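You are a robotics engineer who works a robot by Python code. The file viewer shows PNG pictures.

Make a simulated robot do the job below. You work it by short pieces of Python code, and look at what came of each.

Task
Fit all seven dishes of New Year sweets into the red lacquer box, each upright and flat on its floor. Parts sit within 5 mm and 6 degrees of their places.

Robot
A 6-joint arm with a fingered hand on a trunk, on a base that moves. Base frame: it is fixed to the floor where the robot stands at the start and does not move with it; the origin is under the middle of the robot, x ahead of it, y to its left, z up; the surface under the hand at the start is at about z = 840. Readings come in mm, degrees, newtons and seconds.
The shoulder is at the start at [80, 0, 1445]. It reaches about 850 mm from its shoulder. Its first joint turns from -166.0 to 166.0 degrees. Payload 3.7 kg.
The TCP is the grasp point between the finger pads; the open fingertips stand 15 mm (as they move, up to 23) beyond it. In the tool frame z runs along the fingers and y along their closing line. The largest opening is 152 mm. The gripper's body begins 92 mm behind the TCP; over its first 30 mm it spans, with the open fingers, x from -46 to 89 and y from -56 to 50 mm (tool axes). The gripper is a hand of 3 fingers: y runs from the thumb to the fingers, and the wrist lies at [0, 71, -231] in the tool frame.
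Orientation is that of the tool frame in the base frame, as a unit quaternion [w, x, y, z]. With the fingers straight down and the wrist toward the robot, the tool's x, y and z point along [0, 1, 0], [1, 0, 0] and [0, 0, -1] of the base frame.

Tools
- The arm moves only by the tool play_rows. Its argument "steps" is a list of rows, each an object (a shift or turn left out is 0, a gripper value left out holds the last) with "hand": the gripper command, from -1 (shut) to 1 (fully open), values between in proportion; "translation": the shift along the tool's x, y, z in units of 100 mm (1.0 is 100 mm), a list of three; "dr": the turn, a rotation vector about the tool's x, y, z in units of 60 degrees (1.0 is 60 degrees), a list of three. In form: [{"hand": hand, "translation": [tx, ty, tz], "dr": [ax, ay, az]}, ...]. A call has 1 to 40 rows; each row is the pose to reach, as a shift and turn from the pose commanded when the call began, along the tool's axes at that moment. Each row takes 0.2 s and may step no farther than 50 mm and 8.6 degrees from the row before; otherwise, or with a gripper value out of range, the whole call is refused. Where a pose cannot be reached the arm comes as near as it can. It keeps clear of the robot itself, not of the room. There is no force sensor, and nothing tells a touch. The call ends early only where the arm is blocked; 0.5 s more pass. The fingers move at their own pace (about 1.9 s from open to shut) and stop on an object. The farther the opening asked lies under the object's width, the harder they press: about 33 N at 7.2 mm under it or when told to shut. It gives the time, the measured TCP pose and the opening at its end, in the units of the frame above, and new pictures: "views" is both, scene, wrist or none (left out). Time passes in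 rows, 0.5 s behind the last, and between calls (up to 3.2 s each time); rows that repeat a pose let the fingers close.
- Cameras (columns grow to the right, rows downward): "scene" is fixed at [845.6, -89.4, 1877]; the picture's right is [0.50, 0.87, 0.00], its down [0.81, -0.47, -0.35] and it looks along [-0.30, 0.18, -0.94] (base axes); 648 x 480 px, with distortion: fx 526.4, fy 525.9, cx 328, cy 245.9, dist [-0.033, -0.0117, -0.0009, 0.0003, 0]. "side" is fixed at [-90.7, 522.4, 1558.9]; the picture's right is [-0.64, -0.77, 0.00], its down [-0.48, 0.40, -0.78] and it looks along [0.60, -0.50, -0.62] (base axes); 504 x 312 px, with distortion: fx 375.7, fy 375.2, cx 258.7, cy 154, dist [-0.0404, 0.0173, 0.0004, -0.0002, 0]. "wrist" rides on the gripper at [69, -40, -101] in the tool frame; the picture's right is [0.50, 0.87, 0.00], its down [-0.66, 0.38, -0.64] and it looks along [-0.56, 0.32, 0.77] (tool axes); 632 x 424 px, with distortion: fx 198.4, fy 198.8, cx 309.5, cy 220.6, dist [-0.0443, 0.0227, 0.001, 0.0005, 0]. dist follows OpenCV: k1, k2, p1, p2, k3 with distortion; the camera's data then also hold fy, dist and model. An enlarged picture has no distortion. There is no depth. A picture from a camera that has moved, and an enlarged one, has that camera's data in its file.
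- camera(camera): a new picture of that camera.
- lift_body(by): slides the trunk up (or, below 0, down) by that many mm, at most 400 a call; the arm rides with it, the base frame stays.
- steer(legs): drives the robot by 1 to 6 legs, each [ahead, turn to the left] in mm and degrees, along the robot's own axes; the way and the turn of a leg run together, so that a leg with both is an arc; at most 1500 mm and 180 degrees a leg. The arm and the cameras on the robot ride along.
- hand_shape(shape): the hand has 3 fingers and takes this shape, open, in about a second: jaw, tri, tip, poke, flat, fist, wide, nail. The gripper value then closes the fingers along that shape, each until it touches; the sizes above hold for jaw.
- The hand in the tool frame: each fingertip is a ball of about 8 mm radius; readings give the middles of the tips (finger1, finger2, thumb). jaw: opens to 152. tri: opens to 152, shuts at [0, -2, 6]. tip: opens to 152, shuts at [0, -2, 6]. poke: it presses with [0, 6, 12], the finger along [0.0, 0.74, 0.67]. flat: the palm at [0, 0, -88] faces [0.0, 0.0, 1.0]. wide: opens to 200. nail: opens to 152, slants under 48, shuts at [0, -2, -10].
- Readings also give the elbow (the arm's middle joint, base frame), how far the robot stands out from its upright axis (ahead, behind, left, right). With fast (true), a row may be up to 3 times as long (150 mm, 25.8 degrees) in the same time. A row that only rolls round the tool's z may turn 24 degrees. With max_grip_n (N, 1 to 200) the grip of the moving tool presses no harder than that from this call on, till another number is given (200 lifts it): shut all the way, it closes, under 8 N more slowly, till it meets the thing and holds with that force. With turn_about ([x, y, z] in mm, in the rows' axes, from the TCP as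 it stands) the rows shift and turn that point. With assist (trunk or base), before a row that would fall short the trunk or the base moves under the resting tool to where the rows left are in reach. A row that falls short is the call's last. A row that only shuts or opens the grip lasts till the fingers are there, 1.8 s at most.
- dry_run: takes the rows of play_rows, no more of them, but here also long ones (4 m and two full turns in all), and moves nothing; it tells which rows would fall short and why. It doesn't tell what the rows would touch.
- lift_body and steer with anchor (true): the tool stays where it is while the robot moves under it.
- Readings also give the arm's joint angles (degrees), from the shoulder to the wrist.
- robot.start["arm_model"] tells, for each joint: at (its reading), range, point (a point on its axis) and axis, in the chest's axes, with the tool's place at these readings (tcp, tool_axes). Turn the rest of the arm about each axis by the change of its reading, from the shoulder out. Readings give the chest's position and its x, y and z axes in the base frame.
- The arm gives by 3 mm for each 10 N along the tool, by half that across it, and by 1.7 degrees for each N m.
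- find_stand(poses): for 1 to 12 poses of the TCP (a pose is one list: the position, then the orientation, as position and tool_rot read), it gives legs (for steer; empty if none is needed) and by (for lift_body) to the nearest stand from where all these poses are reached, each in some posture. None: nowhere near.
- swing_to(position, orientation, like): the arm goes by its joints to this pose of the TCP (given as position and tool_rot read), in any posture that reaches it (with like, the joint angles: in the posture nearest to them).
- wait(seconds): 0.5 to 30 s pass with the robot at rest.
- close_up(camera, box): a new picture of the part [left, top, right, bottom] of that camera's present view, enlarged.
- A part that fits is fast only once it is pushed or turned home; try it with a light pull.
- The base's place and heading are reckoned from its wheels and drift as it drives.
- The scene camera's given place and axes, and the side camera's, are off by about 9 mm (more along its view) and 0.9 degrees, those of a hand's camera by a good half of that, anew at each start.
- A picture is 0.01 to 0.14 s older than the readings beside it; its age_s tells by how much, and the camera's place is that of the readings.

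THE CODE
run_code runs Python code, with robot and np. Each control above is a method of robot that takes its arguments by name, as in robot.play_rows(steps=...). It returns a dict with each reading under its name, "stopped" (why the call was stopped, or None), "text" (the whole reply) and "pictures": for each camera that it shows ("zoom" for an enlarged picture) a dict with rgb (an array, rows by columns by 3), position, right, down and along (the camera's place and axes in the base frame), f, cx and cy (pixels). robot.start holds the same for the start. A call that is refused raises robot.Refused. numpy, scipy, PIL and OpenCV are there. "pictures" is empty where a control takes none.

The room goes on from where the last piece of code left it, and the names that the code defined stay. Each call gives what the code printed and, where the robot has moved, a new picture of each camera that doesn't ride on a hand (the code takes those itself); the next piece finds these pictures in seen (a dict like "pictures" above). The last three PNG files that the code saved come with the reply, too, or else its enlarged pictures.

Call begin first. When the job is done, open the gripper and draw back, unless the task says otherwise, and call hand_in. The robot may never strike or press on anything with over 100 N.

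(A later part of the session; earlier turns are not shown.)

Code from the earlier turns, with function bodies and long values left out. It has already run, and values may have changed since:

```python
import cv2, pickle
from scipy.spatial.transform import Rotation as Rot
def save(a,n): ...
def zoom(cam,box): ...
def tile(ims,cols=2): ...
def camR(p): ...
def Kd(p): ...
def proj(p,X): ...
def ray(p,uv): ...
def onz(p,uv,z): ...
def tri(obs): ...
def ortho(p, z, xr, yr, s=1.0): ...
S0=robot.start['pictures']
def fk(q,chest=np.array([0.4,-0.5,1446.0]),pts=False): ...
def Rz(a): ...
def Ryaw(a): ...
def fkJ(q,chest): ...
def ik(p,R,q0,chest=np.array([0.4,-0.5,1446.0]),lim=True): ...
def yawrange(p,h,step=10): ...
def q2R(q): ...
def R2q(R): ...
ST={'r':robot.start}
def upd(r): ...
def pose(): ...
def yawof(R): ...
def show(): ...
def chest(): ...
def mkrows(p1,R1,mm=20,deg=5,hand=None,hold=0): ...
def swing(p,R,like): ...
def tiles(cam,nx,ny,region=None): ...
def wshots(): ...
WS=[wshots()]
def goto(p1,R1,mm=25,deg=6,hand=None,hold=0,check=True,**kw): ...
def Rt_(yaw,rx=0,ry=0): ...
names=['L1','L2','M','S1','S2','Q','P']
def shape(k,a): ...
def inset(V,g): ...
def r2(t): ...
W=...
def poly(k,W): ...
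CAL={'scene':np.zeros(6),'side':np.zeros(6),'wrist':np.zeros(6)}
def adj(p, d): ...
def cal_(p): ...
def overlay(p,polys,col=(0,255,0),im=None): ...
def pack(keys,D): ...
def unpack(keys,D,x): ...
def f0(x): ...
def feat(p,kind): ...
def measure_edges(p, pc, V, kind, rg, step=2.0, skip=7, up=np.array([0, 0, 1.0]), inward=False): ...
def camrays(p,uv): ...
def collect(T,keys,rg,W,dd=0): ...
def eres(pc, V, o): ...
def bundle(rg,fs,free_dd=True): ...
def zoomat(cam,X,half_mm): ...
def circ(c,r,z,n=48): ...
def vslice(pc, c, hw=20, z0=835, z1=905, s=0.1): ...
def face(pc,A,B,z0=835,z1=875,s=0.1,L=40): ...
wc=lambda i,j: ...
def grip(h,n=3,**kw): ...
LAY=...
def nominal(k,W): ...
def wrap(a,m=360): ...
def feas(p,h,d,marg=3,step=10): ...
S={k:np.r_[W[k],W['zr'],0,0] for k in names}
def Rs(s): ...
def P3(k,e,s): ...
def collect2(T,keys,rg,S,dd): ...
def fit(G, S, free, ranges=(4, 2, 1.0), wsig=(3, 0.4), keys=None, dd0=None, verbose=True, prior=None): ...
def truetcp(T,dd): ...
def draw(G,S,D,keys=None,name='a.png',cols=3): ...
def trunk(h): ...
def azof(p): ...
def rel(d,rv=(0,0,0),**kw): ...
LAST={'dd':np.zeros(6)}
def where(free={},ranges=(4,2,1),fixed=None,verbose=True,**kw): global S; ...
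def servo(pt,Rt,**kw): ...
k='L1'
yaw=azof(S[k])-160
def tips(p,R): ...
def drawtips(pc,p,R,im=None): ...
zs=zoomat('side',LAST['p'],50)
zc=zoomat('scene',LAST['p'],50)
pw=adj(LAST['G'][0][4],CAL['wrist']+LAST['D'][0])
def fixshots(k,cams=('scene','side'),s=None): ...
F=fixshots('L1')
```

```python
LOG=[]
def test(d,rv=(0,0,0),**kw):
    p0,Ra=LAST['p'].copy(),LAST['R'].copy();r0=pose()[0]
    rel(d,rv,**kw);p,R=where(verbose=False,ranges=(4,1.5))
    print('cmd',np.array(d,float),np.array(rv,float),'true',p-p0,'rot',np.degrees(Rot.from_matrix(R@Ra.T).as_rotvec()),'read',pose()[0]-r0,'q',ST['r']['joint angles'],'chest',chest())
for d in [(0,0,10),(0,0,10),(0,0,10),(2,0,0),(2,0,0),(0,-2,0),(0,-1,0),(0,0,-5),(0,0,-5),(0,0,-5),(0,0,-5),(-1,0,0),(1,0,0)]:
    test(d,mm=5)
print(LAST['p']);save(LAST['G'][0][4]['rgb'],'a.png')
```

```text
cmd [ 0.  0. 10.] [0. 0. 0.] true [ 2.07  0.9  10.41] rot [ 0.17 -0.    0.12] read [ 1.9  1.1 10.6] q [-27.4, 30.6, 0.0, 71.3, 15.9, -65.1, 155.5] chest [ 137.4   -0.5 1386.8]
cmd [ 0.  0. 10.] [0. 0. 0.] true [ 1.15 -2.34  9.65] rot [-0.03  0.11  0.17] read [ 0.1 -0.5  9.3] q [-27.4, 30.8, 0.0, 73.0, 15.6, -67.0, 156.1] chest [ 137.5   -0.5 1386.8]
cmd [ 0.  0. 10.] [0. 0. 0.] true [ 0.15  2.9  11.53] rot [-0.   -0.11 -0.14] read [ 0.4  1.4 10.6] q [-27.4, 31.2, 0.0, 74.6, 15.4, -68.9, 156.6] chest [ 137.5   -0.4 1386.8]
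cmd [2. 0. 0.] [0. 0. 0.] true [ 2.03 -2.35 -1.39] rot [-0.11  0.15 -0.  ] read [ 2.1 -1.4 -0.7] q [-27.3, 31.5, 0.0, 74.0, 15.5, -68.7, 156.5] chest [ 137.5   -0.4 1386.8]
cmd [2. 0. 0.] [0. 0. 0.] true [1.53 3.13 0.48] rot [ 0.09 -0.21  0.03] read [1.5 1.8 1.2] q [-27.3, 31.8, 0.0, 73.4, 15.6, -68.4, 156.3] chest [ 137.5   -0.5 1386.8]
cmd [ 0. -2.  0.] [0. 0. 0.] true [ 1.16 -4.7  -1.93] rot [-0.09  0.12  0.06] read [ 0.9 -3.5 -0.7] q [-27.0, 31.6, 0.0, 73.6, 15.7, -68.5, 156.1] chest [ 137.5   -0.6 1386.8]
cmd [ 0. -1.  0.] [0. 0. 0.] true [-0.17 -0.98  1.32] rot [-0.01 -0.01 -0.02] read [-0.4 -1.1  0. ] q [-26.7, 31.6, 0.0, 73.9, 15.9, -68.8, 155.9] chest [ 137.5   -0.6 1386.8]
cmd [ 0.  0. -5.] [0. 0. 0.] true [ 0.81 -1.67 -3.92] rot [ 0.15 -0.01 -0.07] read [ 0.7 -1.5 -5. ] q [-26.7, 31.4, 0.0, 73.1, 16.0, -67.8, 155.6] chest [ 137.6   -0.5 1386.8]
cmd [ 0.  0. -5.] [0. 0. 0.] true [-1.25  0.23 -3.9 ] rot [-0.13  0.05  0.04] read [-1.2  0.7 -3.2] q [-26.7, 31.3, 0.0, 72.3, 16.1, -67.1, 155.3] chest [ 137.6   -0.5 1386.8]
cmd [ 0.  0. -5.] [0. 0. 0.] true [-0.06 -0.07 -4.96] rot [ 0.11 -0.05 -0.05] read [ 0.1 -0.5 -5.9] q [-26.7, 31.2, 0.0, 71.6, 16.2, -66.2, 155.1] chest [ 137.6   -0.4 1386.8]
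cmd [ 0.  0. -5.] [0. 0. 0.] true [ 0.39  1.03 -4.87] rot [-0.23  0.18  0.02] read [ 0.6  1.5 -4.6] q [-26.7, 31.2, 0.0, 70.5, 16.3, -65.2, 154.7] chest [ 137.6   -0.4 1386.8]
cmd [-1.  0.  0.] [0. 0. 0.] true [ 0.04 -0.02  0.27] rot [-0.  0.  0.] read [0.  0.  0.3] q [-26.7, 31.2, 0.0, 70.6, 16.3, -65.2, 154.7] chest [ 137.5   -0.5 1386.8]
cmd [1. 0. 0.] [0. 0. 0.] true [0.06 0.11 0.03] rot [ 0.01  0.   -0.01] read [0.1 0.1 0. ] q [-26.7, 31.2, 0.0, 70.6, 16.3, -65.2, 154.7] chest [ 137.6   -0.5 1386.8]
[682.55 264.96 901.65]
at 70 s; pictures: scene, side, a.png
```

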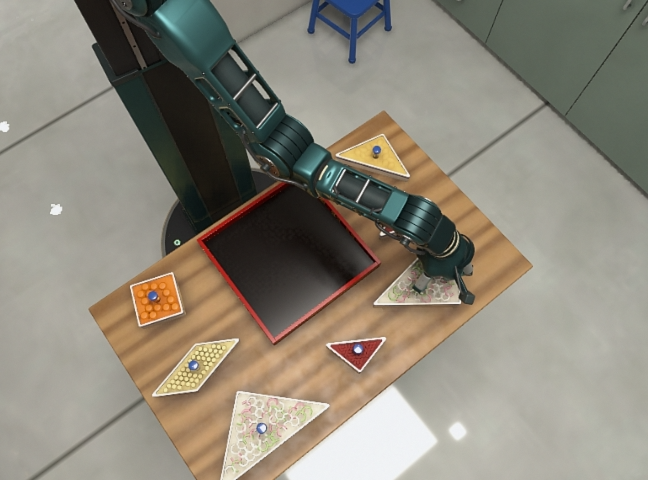

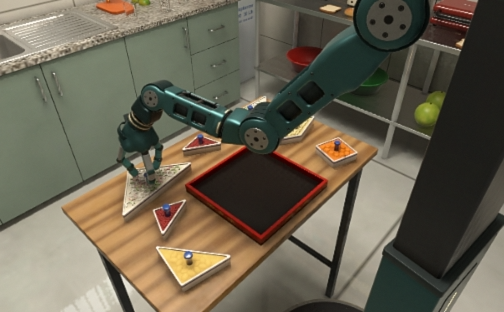

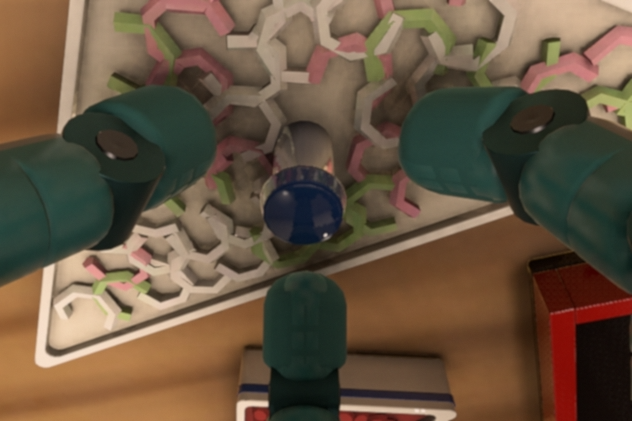

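```python
def ttest(by):
    p0,Ra=LAST['p'].copy(),LAST['R'].copy();r0=pose()[0]
    upd(robot.lift_body(by=float(by)));p,R=where(verbose=False,ranges=(4,1.5))
    print('trunk',by,'true',p-p0,'rot',np.degrees(Rot.from_matrix(R@Ra.T).as_rotvec()),'read',pose()[0]-r0,'q',ST['r']['joint angles'],'chest',chest(),ST['r']['time_s'])
for by in (25,-10,-10,-3,-2,20):
    try: ttest(by)
    except robot.Refused as e: print(by,e)
def slow(d,rv=(0,0,0),n=6,hold=0,**kw):
    p,Rc=pose();dl=Rc.T@np.array(d,float);rl=Rc.T@np.array(rv,float)
    s=np.r_[0.5-0.5*np.cos(np.pi*np.arange(1,n+1)/n),np.ones(hold)]
    return upd(robot.play_rows(steps=[{'translation':[float(v) for v in dl*t/100],'dr':[float(v) for v in rl*t/60]} for t in s],**kw))
def stest(d,rv=(0,0,0),**kw):
    p0,Ra=LAST['p'].copy(),LAST['R'].copy();r0=pose()[0]
    slow(d,rv,**kw);p,R=where(verbose=False,ranges=(4,1.5))
    print('slow',np.array(d,float),np.array(rv,float),'true',p-p0,'rot',np.degrees(Rot.from_matrix(R@Ra.T).as_rotvec()),'read',pose()[0]-r0,'q',ST['r']['joint angles'])
for d in [(0,2,0),(0,2,0),(0,1,0),(0,1,0),(0,0.5,0),(0,0.5,0),(0,-2,0),(0,-2,0),(0,-1,0),(0,0,0),(-2,0,0),(-2,0,0)]:
    stest(d,n=8,hold=2)
print(LAST['p']);save(LAST['G'][0][4]['rgb'],'a.png')
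```

```text
trunk 25 true [-0.59  0.91 22.66] rot [ 0.12 -0.12  0.07] read [-0.8 -0.9 23.6] q [-26.8, 31.0, 0.0, 71.5, 16.2, -65.9, 155.0] chest [ 138.9    0.2 1408.2] 71.0
trunk -10 true [-0.42 -1.3  -9.34] rot [-0.01  0.02 -0.06] read [ 0.  -0.9 -9.9] q [-26.8, 31.0, 0.0, 70.9, 16.3, -65.4, 154.9] chest [ 138.7    0.4 1400.3] 71.8
trunk -10 true [ 0.55  0.84 -8.92] rot [0.15 0.03 0.07] read [ 0.4  1.  -8.7] q [-26.8, 31.0, 0.0, 71.1, 16.2, -65.5, 154.9] chest [ 138.1    0.3 1390.4] 72.6
trunk -3 true [-0.12 -0.16 -3.13] rot [-0.19 -0.05 -0.05] read [-0.6  0.5 -3.5] q [-26.8, 31.0, 0.0, 70.4, 16.3, -64.9, 154.7] chest [ 138.2    0.4 1390.5] 73.2
trunk -2 true [-0.34  0.11 -3.79] rot [ 0.15 -0.03 -0.07] read [-0.7 -0.6 -1.8] q [-26.8, 31.0, 0.0, 70.9, 16.2, -65.3, 154.9] chest [ 138.5    0.5 1386.5] 73.7
trunk 20 true [ 0.56 -3.16 20.8 ] rot [0.   0.02 0.1 ] read [ 0.8 -1.8 18.3] q [-26.7, 31.0, 0.0, 71.2, 16.3, -65.6, 154.9] chest [ 138.1    0.2 1404.3] 74.6
slow [0. 2. 0.] [0. 0. 0.] true [-0.64  2.9   2.67] rot [-0.07 -0.04  0.04] read [0.4 2.2 2.4] q [-27.0, 31.3, 0.0, 71.0, 16.1, -65.7, 155.2]
slow [0. 2. 0.] [0. 0. 0.] true [ 0.07  4.12 -1.44] rot [-0.    0.04 -0.09] read [-0.2  4.1 -1. ] q [-27.2, 31.4, 0.0, 70.7, 16.0, -65.4, 155.3]
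slow [0. 1. 0.] [0. 0. 0.] true [ 2.46  1.02 -0.96] rot [ 0.01 -0.07 -0.01] read [ 1.3  1.  -0.2] q [-27.3, 31.7, 0.0, 70.0, 16.0, -65.0, 155.3]
slow [0. 1. 0.] [0. 0. 0.] true [-2.67  0.34  0.8 ] rot [-0.08  0.13  0.02] read [-2.  -0.7  0.7] q [-27.3, 31.7, 0.0, 70.4, 15.9, -65.3, 155.5]
slow [0.  0.5 0. ] [0. 0. 0.] true [ 2.87 -0.59 -0.87] rot [ 0.05 -0.05 -0.05] read [ 3.4  1.1 -0.6] q [-27.3, 31.8, 0.0, 69.9, 16.0, -65.1, 155.3]
slow [0.  0.5 0. ] [0. 0. 0.] true [-2.22  1.64  2.04] rot [ 0.01 -0.12  0.08] read [-2.6  0.4  1.5] q [-27.5, 31.7, 0.0, 70.3, 15.8, -65.2, 155.6]
slow [ 0. -2.  0.] [0. 0. 0.] true [-1.97 -1.97 -2.69] rot [-0.05  0.17  0.06] read [-1.4 -0.4 -2.3] q [-27.4, 31.5, 0.0, 70.3, 15.9, -65.1, 155.5]
slow [ 0. -2.  0.] [0. 0. 0.] true [ 0.33 -1.71  0.69] rot [ 0.01 -0.05 -0.01] read [ 0.  -2.8  0.2] q [-27.1, 31.3, 0.0, 70.7, 16.1, -65.3, 155.2]
slow [ 0. -1.  0.] [0. 0. 0.] true [-0.13  0.73  0.26] rot [ 0.03 -0.04 -0.11] read [ 0.1  0.2 -0.4] q [-27.1, 31.2, 0.0, 70.9, 16.0, -65.5, 155.3]
slow [0. 0. 0.] [0. 0. 0.] true [-0.1  -0.11 -0.22] rot [-0.11  0.04  0.  ] read [-0.1 -0.1 -0.2] q [-27.1, 31.2, 0.0, 70.9, 16.0, -65.5, 155.3]
slow [-2.  0.  0.] [0. 0. 0.] true [-0.6  -3.22  0.76] rot [ 0.16 -0.13  0.06] read [-0.2 -2.4  2.1] q [-27.0, 31.1, 0.0, 71.3, 16.0, -65.7, 155.3]
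slow [-2.  0.  0.] [0. 0. 0.] true [-2.34  1.54  0.11] rot [-0.14  0.07 -0.08] read [-2.7  2.  -0.2] q [-27.2, 30.8, 0.0, 71.8, 15.9, -65.9, 155.5]
[677.25 266.88 921.08]
at 100 s; pictures: scene, side, a.png
```

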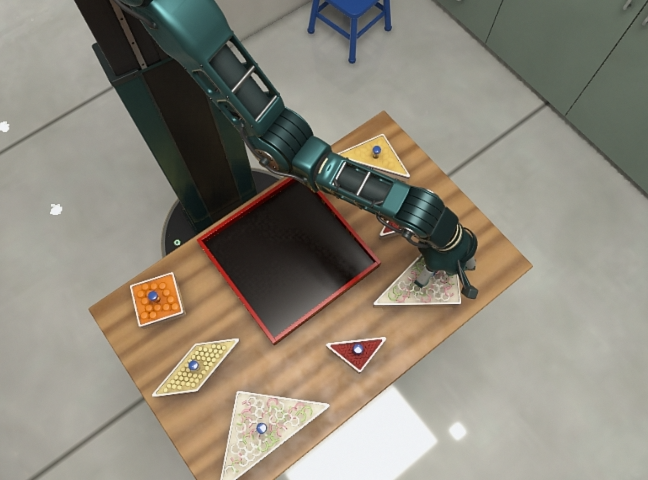

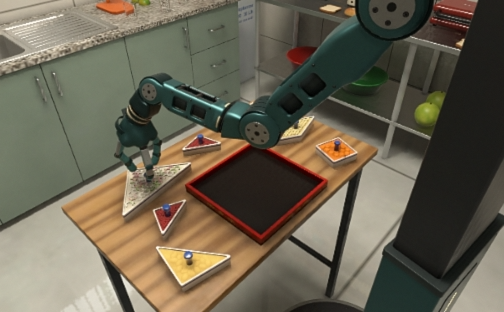

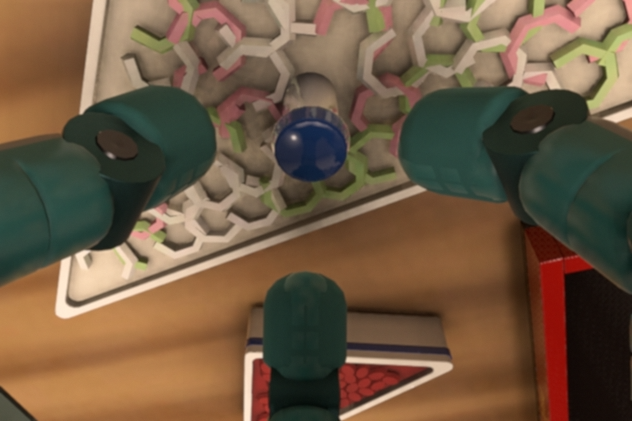

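```python
KF={'p':LAST['p'].copy(),'R':LAST['R'].copy(),'P':1.3,'PR':0.01}
def mv(p1,R1=None,mm=20,deg=5,hand=None,hold=0,nmin=1,**kw):
    # move the commanded (mean) pose to p1,R1 in the camera-true frame
    R1=KF['R'] if R1 is None else R1;Rc=KF['R'];p1=np.array(p1,float)
    d=Rc.T@(p1-KF['p']);rv=np.degrees(Rot.from_matrix(Rc.T@R1).as_rotvec())
    n=int(max(nmin,np.ceil(max(np.linalg.norm(d)/mm,np.linalg.norm(rv)/deg))))
    w=np.r_[0.33,0.67,np.ones(n-2),0.67,0.33] if n>=4 else np.ones(n)
    s=np.r_[np.cumsum(w)/w.sum(),np.ones(hold)]
    rows=[{'translation':[float(v) for v in d*t/100],'dr':[float(v) for v in rv*t/60],**({} if hand is None else {'hand':float(hand)})} for t in s]
    assert len(rows)<=40
    dr=robot.dry_run(steps=rows)
    if 'every row is in reach' not in dr['text']: print('DRY:',dr['text']);raise RuntimeError('unreachable')
    r=upd(robot.play_rows(steps=rows,**kw))
    if r.get('stopped'): raise RuntimeError('stopped')
    KF['P']+=(0.004*np.linalg.norm(d))**2+(0.02*np.linalg.norm(rv))**2+0.005;KF['PR']+=(0.003*np.linalg.norm(rv))**2+(0.0004*np.linalg.norm(d))**2+1e-5
    KF['p']=p1;KF['R']=R1
    return r
def kfupd(p,R):
    K=KF['P']/(KF['P']+1.3);KF['p']=KF['p']+K*(p-KF['p']);KF['P']*=1-K
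    K=KF['PR']/(KF['PR']+0.006);KF['R']=Rot.from_rotvec(K*Rot.from_matrix(R@KF['R'].T).as_rotvec()).as_matrix()@KF['R'];KF['PR']*=1-K
def trunk(h):
    by=h-chest()[2]
    if abs(by)>3:
        upd(robot.lift_body(by=float(by)));KF['p']=KF['p']+[0,0,by];KF['P']+=1.0
def look(**kw):
    p,R=where(verbose=False,**kw);kfupd(p,R)
    print('  tcp',p,'yaw %.2f'%yawof(R),'tilt',np.degrees(R[:2,2]),'| mean',KF['p'],'sd %.2f'%np.sqrt(KF['P']),'| t-r',p-pose()[0]);return p,R
def settle(pt,Rt,tol=1.0,tolz=1.0,tries=8,mm=6):
    pt=np.array(pt,float)
    for i in range(tries):
        if i: mv(KF['p']+[0,0,2.5],nmin=1)
        mv(pt,Rt,mm=mm,nmin=2);p,R=look()
        if np.linalg.norm((p-pt)[:2])<tol and abs(p[2]-pt[2])<tolz: return True
    return False
mv((*S[k][:2],905),Ryaw(yaw),mm=8);look()
ok=settle((*S[k][:2],888),Ryaw(yaw),1.2,1.0);print(ok)
if ok:
    r=grip(-1,1,max_grip_n=25);r=grip(-1,3);print(r['gripper_width'],r['fingertips'])
    F=fixshots('L1');where({'L1':[0,1,2,3,4,5]},fixed=F,wsig=(0.7,0.08),dd0=LAST['D'][0])
    save(tile([cv2.resize(zoomat('side',LAST['p'],50)['rgb'],None,fx=1.3,fy=1.3),LAST['G'][0][4]['rgb']],2),'a.png')
```

```text
tcp [680.53 265.94 902.21] yaw -129.42 tilt [0.61 0.08] | mean [679.69 266.08 903.6 ] sd 0.81 | t-r [-0.07  0.84 -0.99]
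  tcp [679.22 266.68 887.11] yaw -129.88 tilt [0.11 0.42] | mean [678.97 266.38 887.7 ] sd 0.66 | t-r [-0.68  0.18 -0.49]
True
11.7 [[11.9, 6.6, 4.6], [-10.4, 6.0, 6.2], [1.1, -13.3, 4.8]]
  L1 [679.98 265.67  15.6  867.92  -0.07  -0.09] sd [0.06 0.1  0.04 0.12 0.07 0.16] wrist[38 61 75] 0.08px scene[ 2 52 82] 0.11px side[82 89 49] 0.11px
  wrist dd [ 0.24  0.28  1.02  0.09  0.04 -0.05] sd [0.19 0.21 0.1  0.07 0.05 0.04] n 287 med 0.18
  true tcp [679.53 265.71 886.28] yaw -129.92 tilt [0.14 0.46] minus reading [-0.77 -0.19 -0.72]
at 105 s; pictures: scene, side, a.png
```

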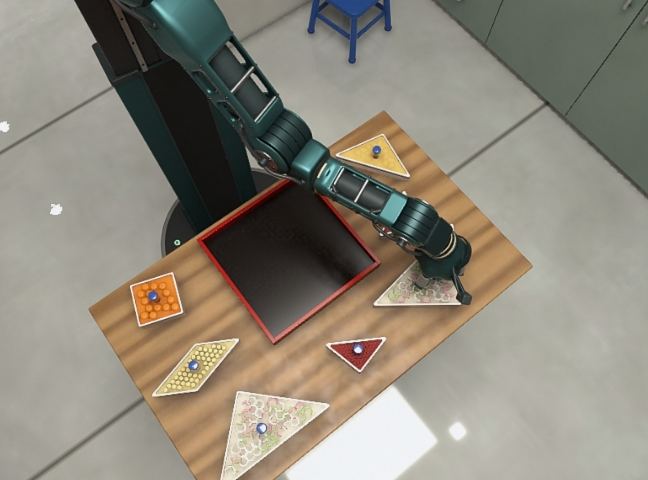

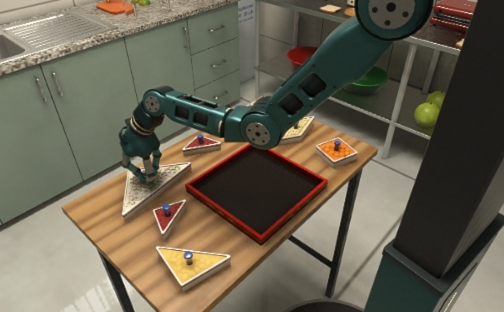

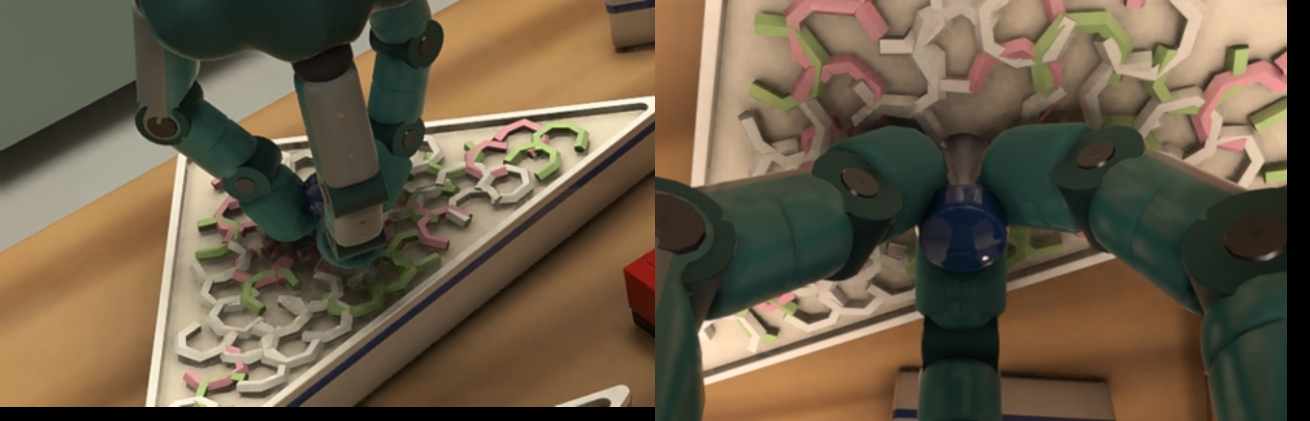

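```python
H={}
def sfrom(p,R):
    z=R[:,2];ax=np.cross([0,0,1.],z);sn=np.linalg.norm(ax);rv=ax/sn*np.arcsin(sn) if sn>1e-9 else np.zeros(3)
    M=Rot.from_rotvec(rv).as_matrix().T@R
    return np.r_[p[0],p[1],np.degrees(np.arctan2(M[1,0],M[0,0])),p[2],np.degrees(rv[:2])]
def spos(s): return np.array([s[0],s[1],s[3]])
def sethold(k):
    H['k']=k;H['p']=LAST['R'].T@(spos(S[k])-LAST['p']);H['R']=LAST['R'].T@Rs(S[k])
def tcpfor(s):
    R=Rs(s)@H['R'].T;return spos(s)-R@H['p'],R
def inbox(s):
    b=S['box'];return np.r_[r2(b[2]).T@(s[:2]-b[:2]),wrap(s[2]-b[2])]
def frombox(u,v,t,z=None):
    b=S['box'];return np.r_[b[:2]+r2(b[2])@np.array([u,v]),t+b[2],W['zf']+26 if z is None else z,0,0]
NOM={k:np.array([LAY[k][0]*W['a'],LAY[k][1]*W['a'],LAY[k][2]]) for k in names}
def lookheld(extra={},upd_kf=True,verbose=True,ranges=(4,2,1),hold=True,fx=()):
    global S
    k=H['k'];T=wshots();p,R=truetcp(T,np.zeros(6))
    S[k]=sfrom(p+R@H['p'],R@H['R'])
    # first the dish against the wrist camera alone, then all together
    S,D=fit([T],S,{k:[0,1,2,3,4,5]},keys=[k],ranges=(4,1.5),wsig=(0.01,0.001),verbose=False)
    F=fixshots(k)
    for kk in fx: F+=fixshots(kk)
    S,D=fit([T]+F,S,{k:[0,1,2,3,4,5],**extra},ranges=ranges,wsig=(1.2,0.15),verbose=verbose)
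    p,R=truetcp(T,D[0]);LAST.update(G=[T]+F,D=D,p=p,R=R)
    if upd_kf: kfupd(p,R)
    hp=R.T@(spos(S[k])-p);hR=R.T@Rs(S[k])
    print(k,'box uv',inbox(S[k]),'off',wrap(inbox(S[k])-NOM[k]),'bottom %.1f'%(S[k][3]-26),'tilt',S[k][4:],'| inhand',hp,'slip',np.degrees(Rot.from_matrix(R@hR@H['R'].T@R.T).as_rotvec()),'| tcp-mean',p-KF['p'],'sd %.2f'%np.sqrt(KF['P']),'w',ST['r']['gripper_width'])
    if hold: H['p']=hp;H['R']=hR
def view(name='a.png'):
    G,D=LAST['G'],LAST['D']
    top=tile([overlay(adj(p,CAL['wrist']+D[0]),[P3(k,'o',S[k]) for k in S]) for p in G[0]],3)
    top=cv2.resize(top,None,fx=0.68,fy=0.68,interpolation=cv2.INTER_AREA)
    if len(G)>1:
        bot=tile([T[0]['rgb'] for T in G[1:3]],2);top=np.vstack([np.pad(top,((0,0),(0,max(0,bot.shape[1]-top.shape[1])),(0,0))),np.pad(bot,((0,0),(0,max(0,top.shape[1]-bot.shape[1])),(0,0)))])
    save(top,name)
sethold('L1');print(H)
mv(KF['p']+[0,0,12],mm=4);lookheld();view()
```

```text
{'k': 'L1', 'p': array([ 0.43, -0.12, 18.36]), 'R': array([[ 0.57, -0.82, -0.01],
       [-0.82, -0.57, -0.01],
       [ 0.  ,  0.01, -1.  ]])}
  L1 [680.02 265.89  15.84 880.68  -0.02  -1.36] sd [0.06 0.09 0.04 0.11 0.07 0.16] wrist[38 62 75] 0.06px scene[ 0 53 82] 0.13px side[82 90 49] 0.08px
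  wrist dd [-0.15  0.54  0.47  0.08  0.11 -0.06] sd [0.22 0.25 0.09 0.07 0.06 0.03] n 346 med 0.23
L1 box uv [221.95 196.27   8.1 ] off [-138.05  -77.2   -81.9 ] bottom 854.7 tilt [-0.02 -1.36] | inhand [ 0.07 -0.49 19.31] slip [ 0.08 -1.29  0.19] | tcp-mean [ 0.47 -0.71  0.22] sd 0.58 w 11.6
at 106 s; pictures: scene, side, a.png
```

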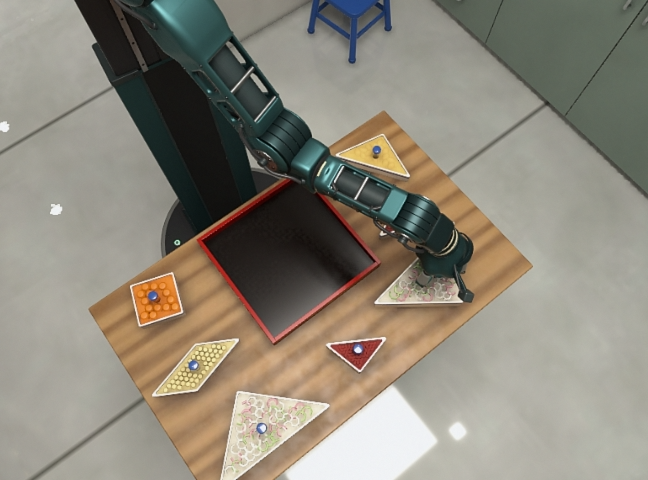

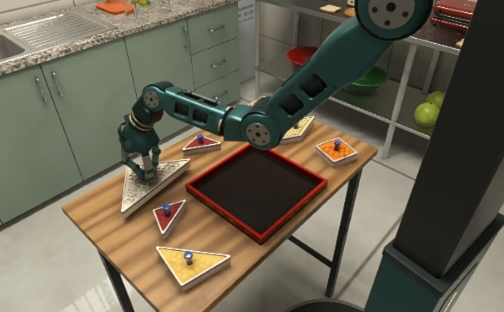

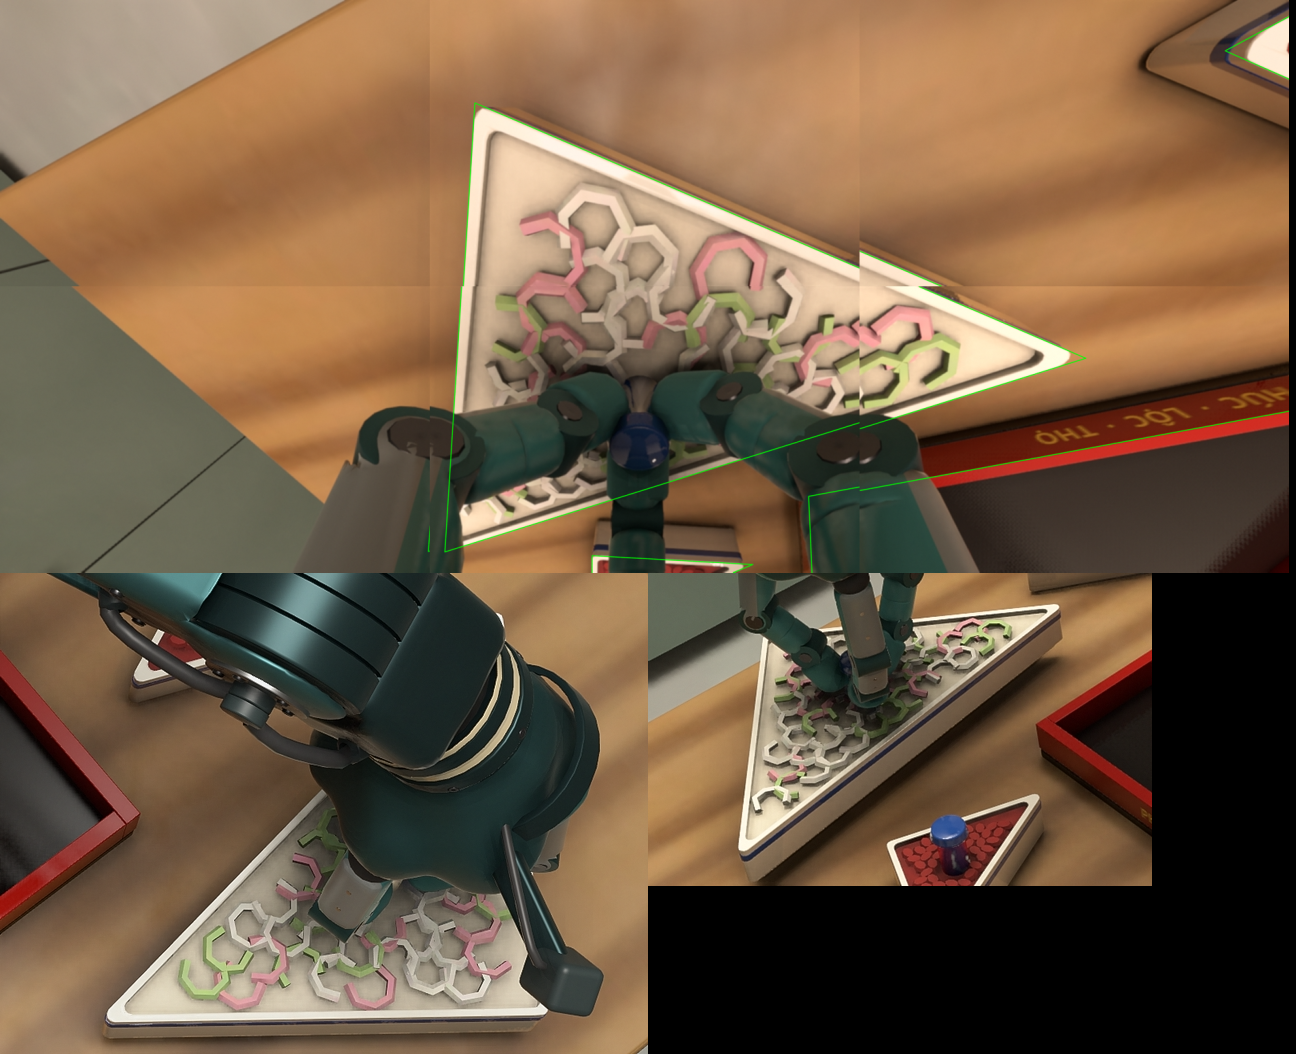

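```python
trunk(1474);show();lookheld()
st=frombox(30,15,45,z=W['zf']+26+65)
mv(*tcpfor(st),mm=18,deg=4);show();lookheld();view()
```

```text
t 107.8 p [679.6 266.8 970. ] yaw -129.99 tilt [0.05 0.47] w 11.6 q [-27.0, 30.3, 0.0, 67.7, 17.0, -61.2, 153.8] chest [138.7, 1.0, 1476.1] base [138.0, -4.2, -0.0]
  L1 [680.01 266.69  15.79 950.26   0.01  -1.52] sd [0.05 0.09 0.03 0.1  0.06 0.14] wrist[38 62 75] 0.10px scene[ 0 53 82] 0.10px side[82 93 48] 0.10px
  wrist dd [ 0.07  0.59  0.66  0.05  0.13 -0.06] sd [0.08 0.11 0.07 0.02 0.01 0.02] n 787 med 0.18
L1 box uv [222.04 197.07   8.05] off [-137.96  -76.41  -81.95] bottom 924.3 tilt [ 0.01 -1.52] | inhand [ 0.97 -0.73 19.55] slip [ 0.04 -0.18 -0.06] | tcp-mean [-0.18  0.24 -0.03] sd 0.81 w 11.6
t 112.4 p [513.8  59.5 961.7] yaw -93.09 tilt [-1.63 -0.87] w 11.8 q [1.5, 0.9, 0.0, 109.4, 41.0, -105.8, 105.2] chest [138.3, 0.6, 1476.1] base [138.0, -4.2, -0.0]
  L1 [513.48  60.07  52.86 941.64  -0.62  -0.43] sd [0.05 0.05 0.03 0.07 0.08 0.07] wrist[38 54 75] 0.09px scene[ 4 47 82] 0.10px side[82 36 52] 0.08px
  wrist dd [-1.04  0.81 -0.07 -0.04  0.06 -0.01] sd [0.08 0.1  0.04 0.02 0.01 0.01] n 1219 med 0.17
L1 box uv [29.2  14.76 45.11] off [ 29.2  101.29 -44.89] bottom 915.6 tilt [-0.62 -0.43] | inhand [ 1.22 -0.44 20.68] slip [-0.23 -0.7   0.24] | tcp-mean [-0.31  0.04  1.39] sd 0.91 w 11.8
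at 112 s; pictures: scene, side, a.png
```

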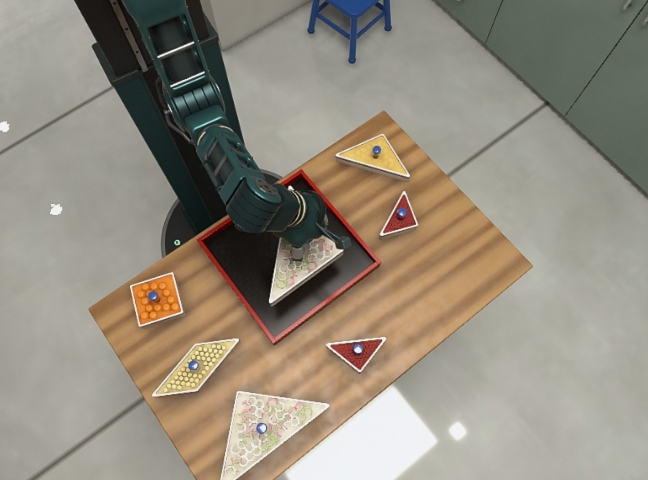

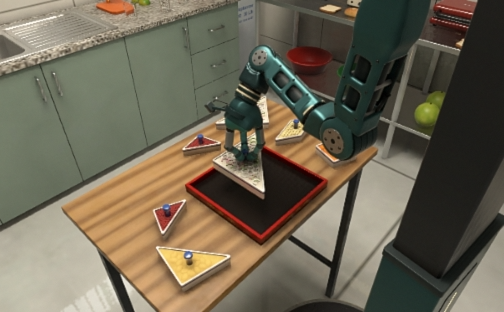

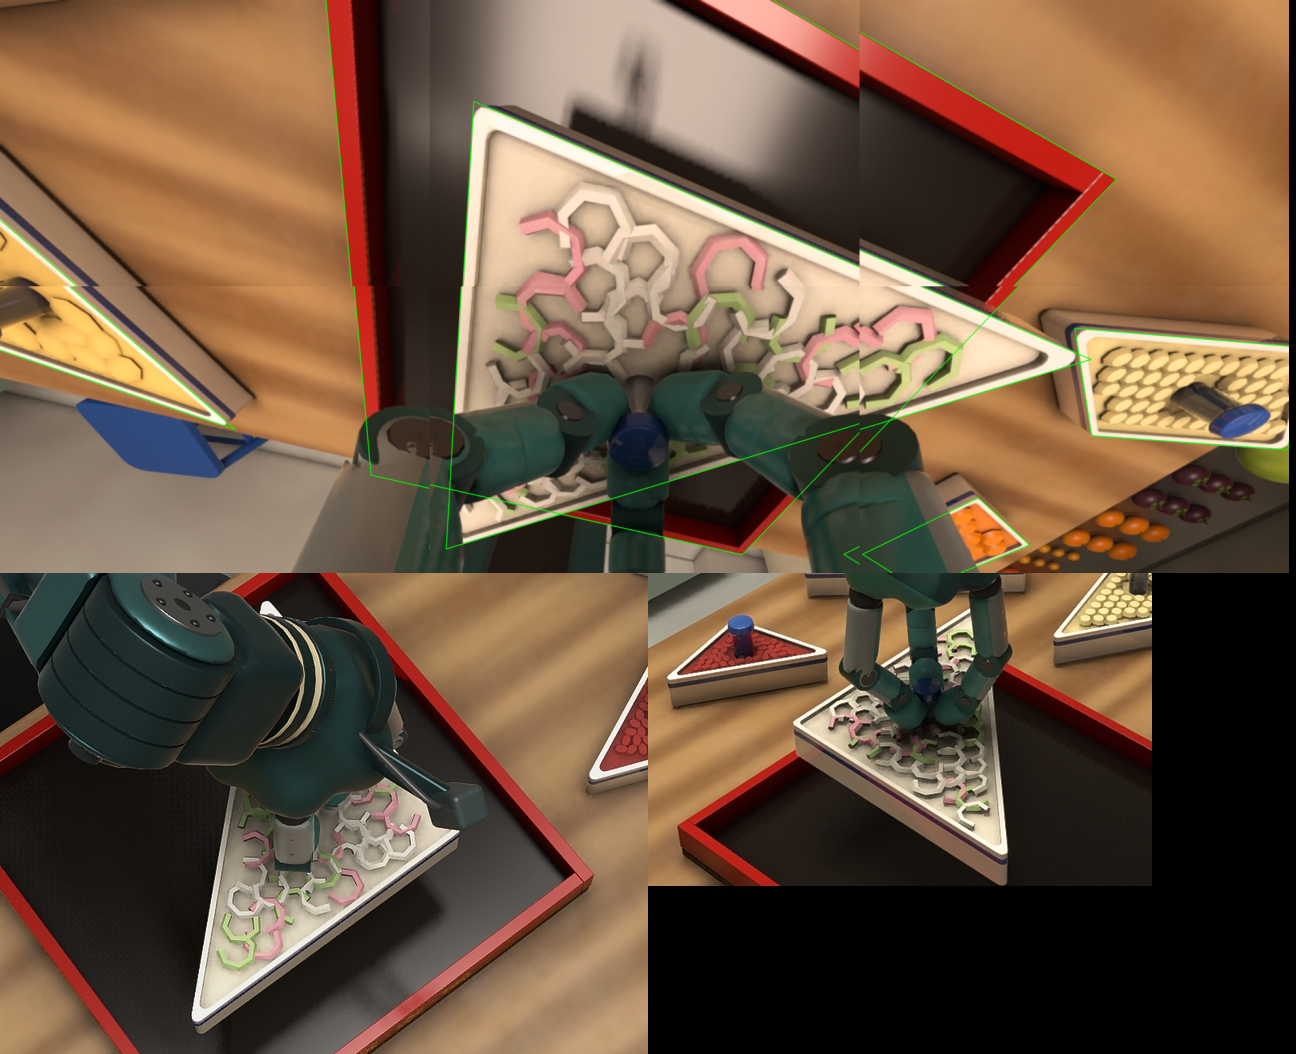

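```python
hs=[];rs=[]
for T in WS+[LAST['G'][0]]:
    Rc=camR(T[0]);r=T[0]['r'];hs.append(Rc@(np.array(r['position'])-T[0]['position']));rs.append(Rc@q2R(r['tool_rot']))
    print(hs[-1],[np.abs(p['position']-T[0]['position']).max().round(1) for p in T],np.degrees(Rot.from_matrix(rs[-1]@rs[0].T).as_rotvec()))
HEp=np.median(hs,0);HER=Rot.from_matrix(rs).mean().as_matrix()
print(HEp,-HER.T@HEp)
def truetcp(T,dd):
    p0=adj(T[0],CAL['wrist']);p1=adj(T[0],CAL['wrist']+dd)
    Rc=camR(p1).T@camR(p0);Rn=camR(T[0]).T
    return p1['position']+Rc@(T[0]['position']+Rn@HEp-p0['position']),Rc@Rn@HER
lookheld()
mv(*tcpfor(frombox(30,15,45,z=W['zf']+26+8)),mm=10,deg=2);lookheld();view()
```

```text
[ -0.9   -3.96 128.38] [np.float64(0.0), np.float64(0.0), np.float64(0.0), np.float64(0.0), np.float64(0.0), np.float64(0.0)] [0. 0. 0.]
[  0.22  -3.36 128.49] [np.float64(0.0), np.float64(0.0), np.float64(0.0), np.float64(0.0), np.float64(0.0), np.float64(0.0)] [-0.13 -0.21  0.08]
[  1.06  -4.46 130.04] [np.float64(0.0), np.float64(0.0), np.float64(0.0), np.float64(0.0), np.float64(0.0), np.float64(0.0)] [0.04 0.02 0.16]
[  0.73  -2.74 128.25] [np.float64(0.0), np.float64(0.0), np.float64(0.0), np.float64(0.0), np.float64(0.0), np.float64(0.0)] [0.02 0.08 0.04]
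[  0.39  -4.8  127.87] [np.float64(0.0), np.float64(0.0), np.float64(0.0), np.float64(0.0), np.float64(0.0), np.float64(0.0)] [-0.01 -0.24 -0.02]
[ -0.02  -4.16 129.1 ] [np.float64(0.0), np.float64(0.0), np.float64(0.0), np.float64(0.0), np.float64(0.0), np.float64(0.0)] [-0.09 -0.26  0.1 ]
[ -0.43  -3.28 128.74] [np.float64(0.0), np.float64(0.0), np.float64(0.0), np.float64(0.0), np.float64(0.0), np.float64(0.0)] [ 0.02 -0.13  0.02]
[  1.22  -4.75 128.18] [np.float64(0.0), np.float64(0.0), np.float64(0.0), np.float64(0.0), np.float64(0.0), np.float64(0.0)] [ 0.07 -0.1   0.07]
[  0.05  -3.33 129.33] [np.float64(0.0), np.float64(0.0), np.float64(0.0), np.float64(0.0), np.float64(0.0), np.float64(0.0)] [-0.16 -0.08  0.05]
[  0.11  -3.55 127.69] [np.float64(0.0), np.float64(0.0), np.float64(0.0), np.float64(0.0), np.float64(0.0), np.float64(0.0)] [-0.25 -0.11  0.14]
[  0.17  -3.76 128.43] [  69.02  -40.01 -100.72]
  L1 [513.48  60.07  52.85 941.64  -0.61  -0.43] sd [0.05 0.05 0.03 0.07 0.08 0.07] wrist[38 56 75] 0.08px scene[ 4 47 82] 0.10px side[82 36 52] 0.08px
  wrist dd [-1.05  0.8  -0.07 -0.04  0.06 -0.01] sd [0.08 0.09 0.04 0.02 0.01 0.01] n 1249 med 0.17
L1 box uv [29.2  14.76 45.11] off [ 29.2  101.29 -44.89] bottom 915.6 tilt [-0.61 -0.43] | inhand [ 1.43 -0.59 19.98] slip [-0.13  0.16 -0.07] | tcp-mean [-0.36 -0.1   0.42] sd 0.71 w 11.8
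  L1 [513.8   61.32  52.95 879.91   0.1   -0.12] sd [0.04 0.05 0.03 0.07 0.09 0.07] wrist[38 56 75] 0.09px scene[17 50 81] 0.12px side[82 37 52] 0.12px
  wrist dd [-1.26  0.73  0.39  0.    0.07 -0.06] sd [0.07 0.09 0.03 0.03 0.01 0.01] n 784 med 0.16
L1 box uv [29.69 15.96 45.2 ] off [ 29.69 102.48 -44.8 ] bottom 853.9 tilt [ 0.1  -0.12] | inhand [ 1.5  -0.56 19.84] slip [ 0.07 -0.1   0.08] | tcp-mean [-0.36  0.65 -1.48] sd 0.63 w 11.8
at 115 s; pictures: scene, side, a.png
```

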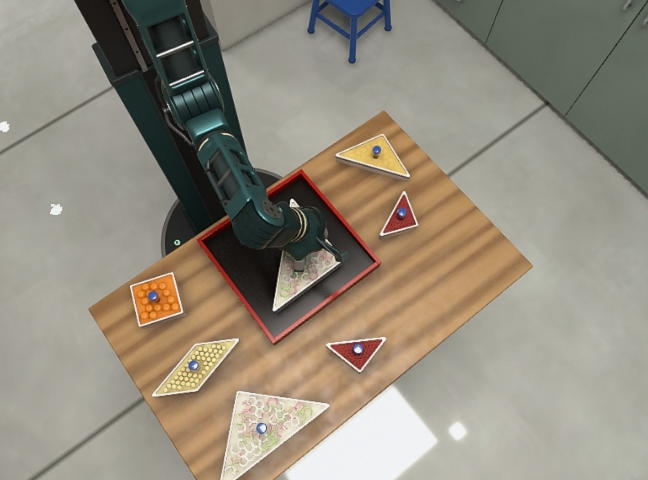

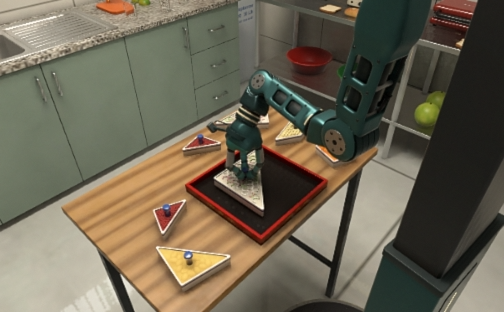

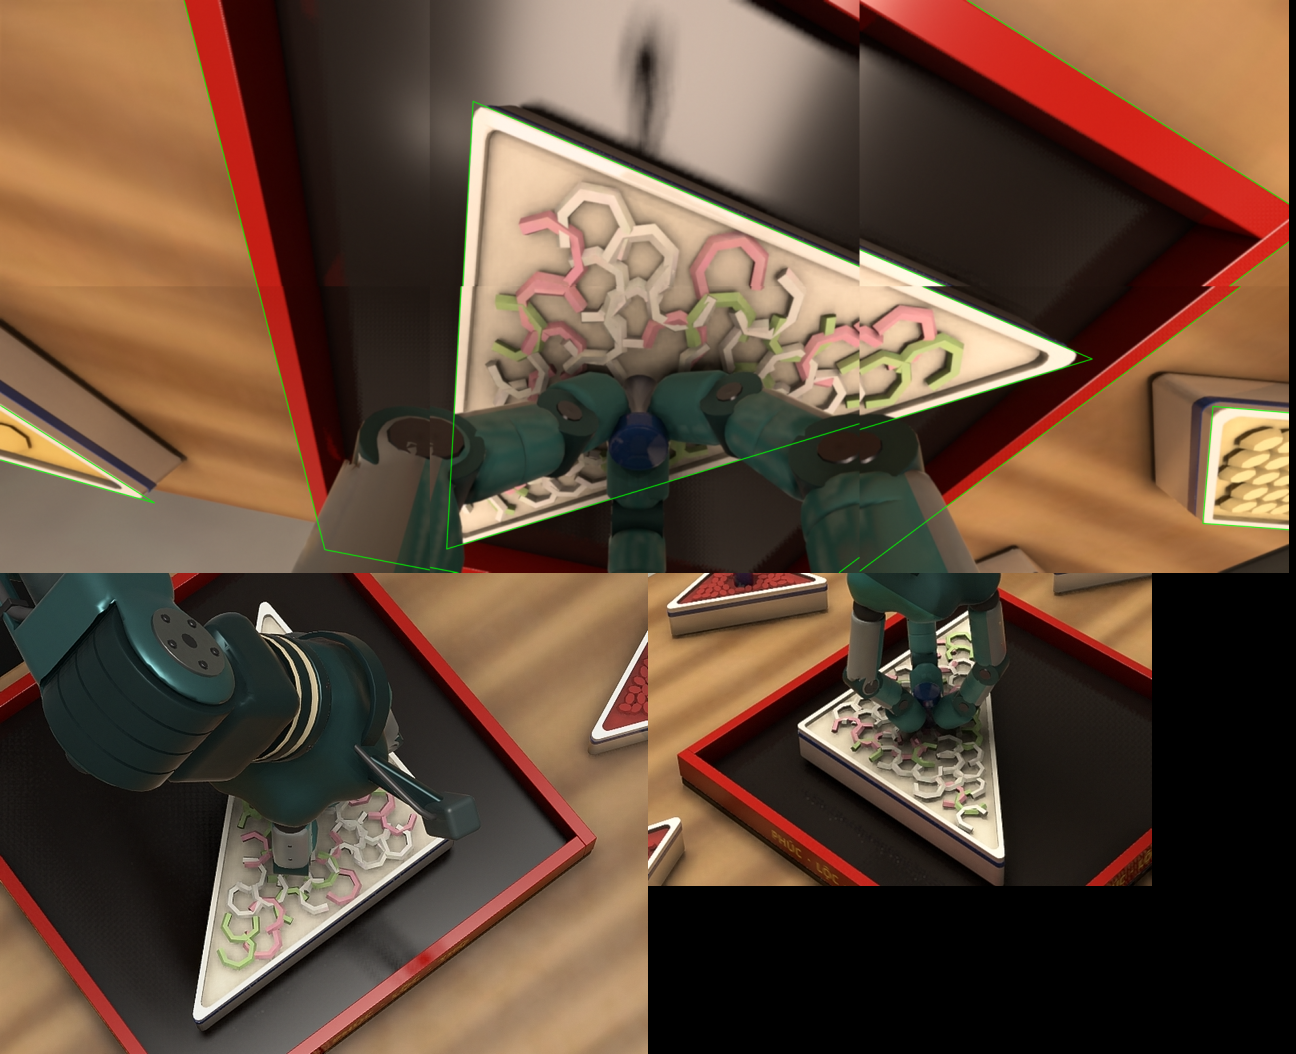

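```python
mv(*tcpfor(frombox(30,15,45,z=W['zf']+26-1)),mm=2.5,deg=1);lookheld(upd_kf=False,hold=False)
def release(h=-0.45):
    r=grip(h,2);print('opened',r['gripper_width'])
def lookfree(ks,dof=[0,1,2,3,4,5],upd_kf=True,extra={}):
    global S
    T=wshots();F=[]
    for k in ks: F+=fixshots(k)
    S,D=fit([T]+F,S,{**{k:dof for k in ks},**extra},ranges=(4,2,1),wsig=(1.2,0.15))
    p,R=truetcp(T,D[0]);LAST.update(G=[T]+F,D=D,p=p,R=R)
    if upd_kf: kfupd(p,R)
    for k in ks:
        if k!='box': print(k,'box uv',inbox(S[k]),'off',wrap(inbox(S[k])-NOM[k]),'bottom %.1f'%(S[k][3]-26),'tilt',S[k][4:])
    print('  tcp',p,'yaw %.2f'%yawof(R),'tcp-mean',p-KF['p'])
if S['L1'][3]-26<W['zf']+1.0:
    release();lookfree(['L1'])
view()
```

```text
L1 [514.04  61.67  52.93 875.92  -0.03  -0.05] sd [0.04 0.05 0.03 0.07 0.09 0.07] wrist[38 56 75] 0.10px scene[18 49 81] 0.10px side[82 38 52] 0.12px
  wrist dd [-1.64  0.23 -0.87 -0.01  0.12 -0.09] sd [0.07 0.09 0.02 0.03 0.01 0.01] n 765 med 0.17
L1 box uv [29.97 16.28 45.19] off [ 29.97 102.8  -44.81] bottom 849.9 tilt [-0.03 -0.05] | inhand [ 1.42 -0.57 19.42] slip [-0.25  0.26 -0.01] | tcp-mean [-0.25  1.16  2.6 ] sd 0.63 w 11.8
at 116 s; pictures: scene, side, a.png
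```

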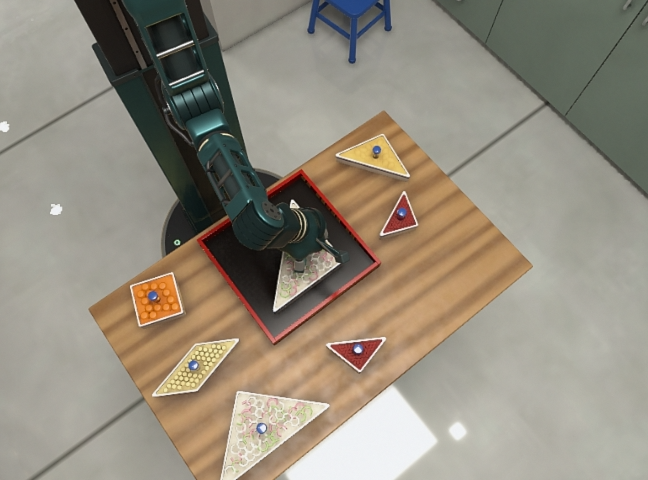

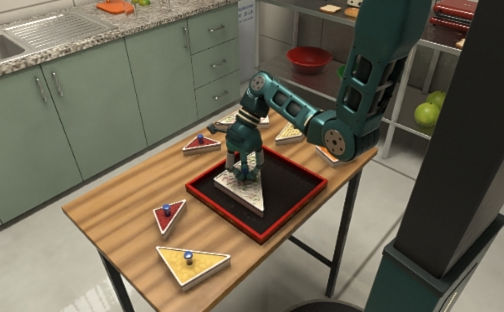

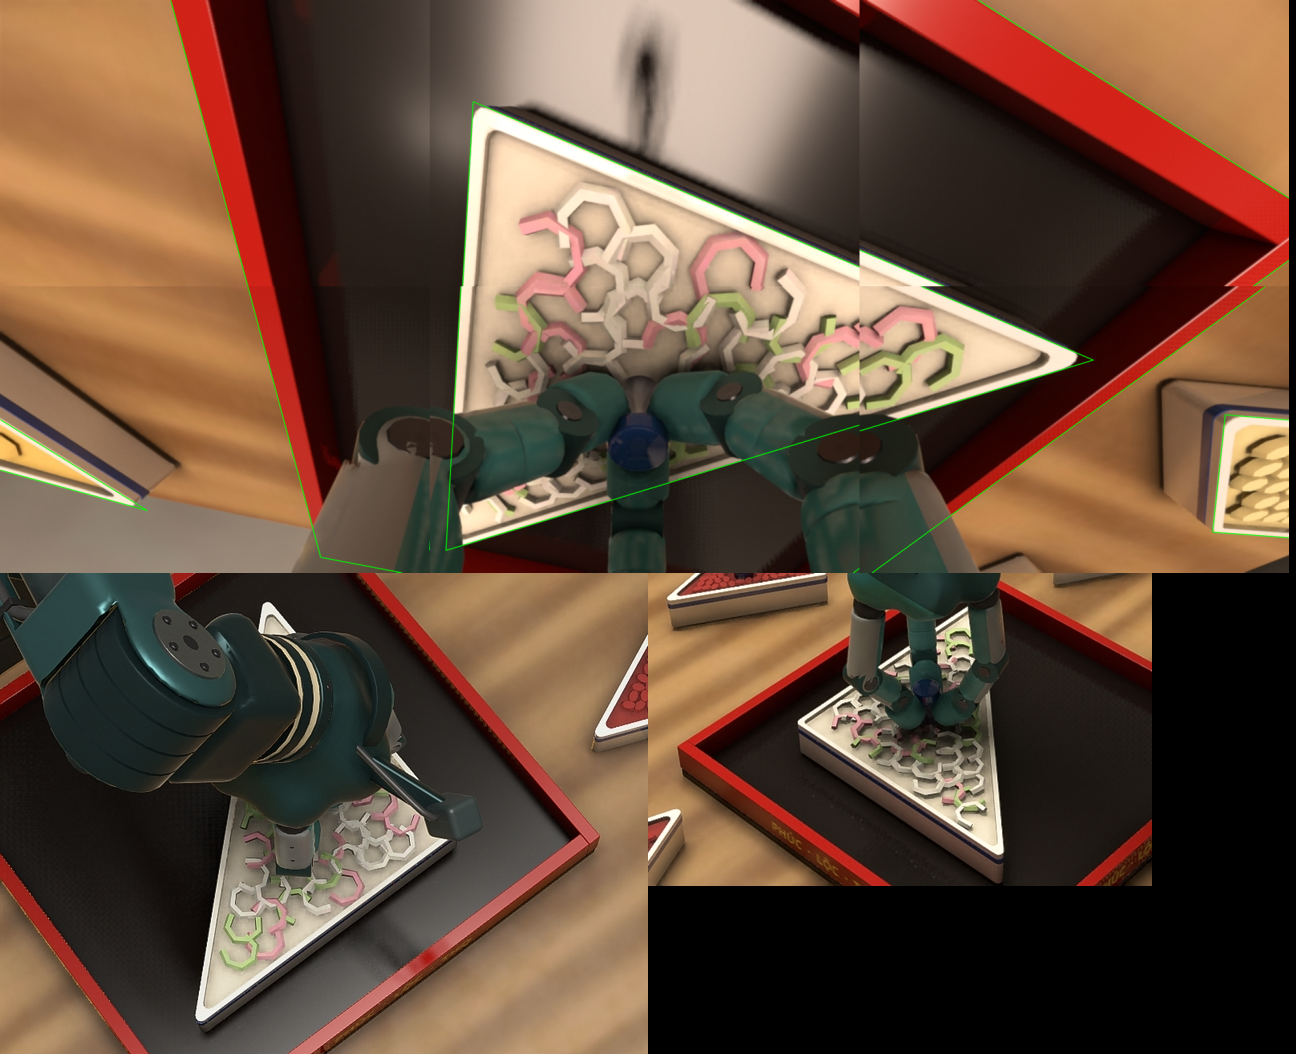

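```python
release();lookfree(['L1']);view()
```

```text
opened 43.2
  L1 [514.04  61.71  52.92 875.96  -0.04  -0.01] sd [0.04 0.05 0.03 0.07 0.09 0.07] wrist[54 50 75] 0.16px scene[20 52 80] 0.09px side[82 59 52] 0.10px
  wrist dd [-0.48  0.53  0.8  -0.03  0.18 -0.09] sd [0.07 0.11 0.03 0.03 0.01 0.01] n 648 med 0.24
L1 box uv [29.98 16.31 45.18] off [ 29.98 102.84 -44.82] bottom 850.0 tilt [-0.04 -0.01]
  tcp [512.58  60.28 892.45] yaw -92.95 tcp-mean [-0.64  0.2  -0.25]
at 118 s; pictures: scene, side, a.png
```

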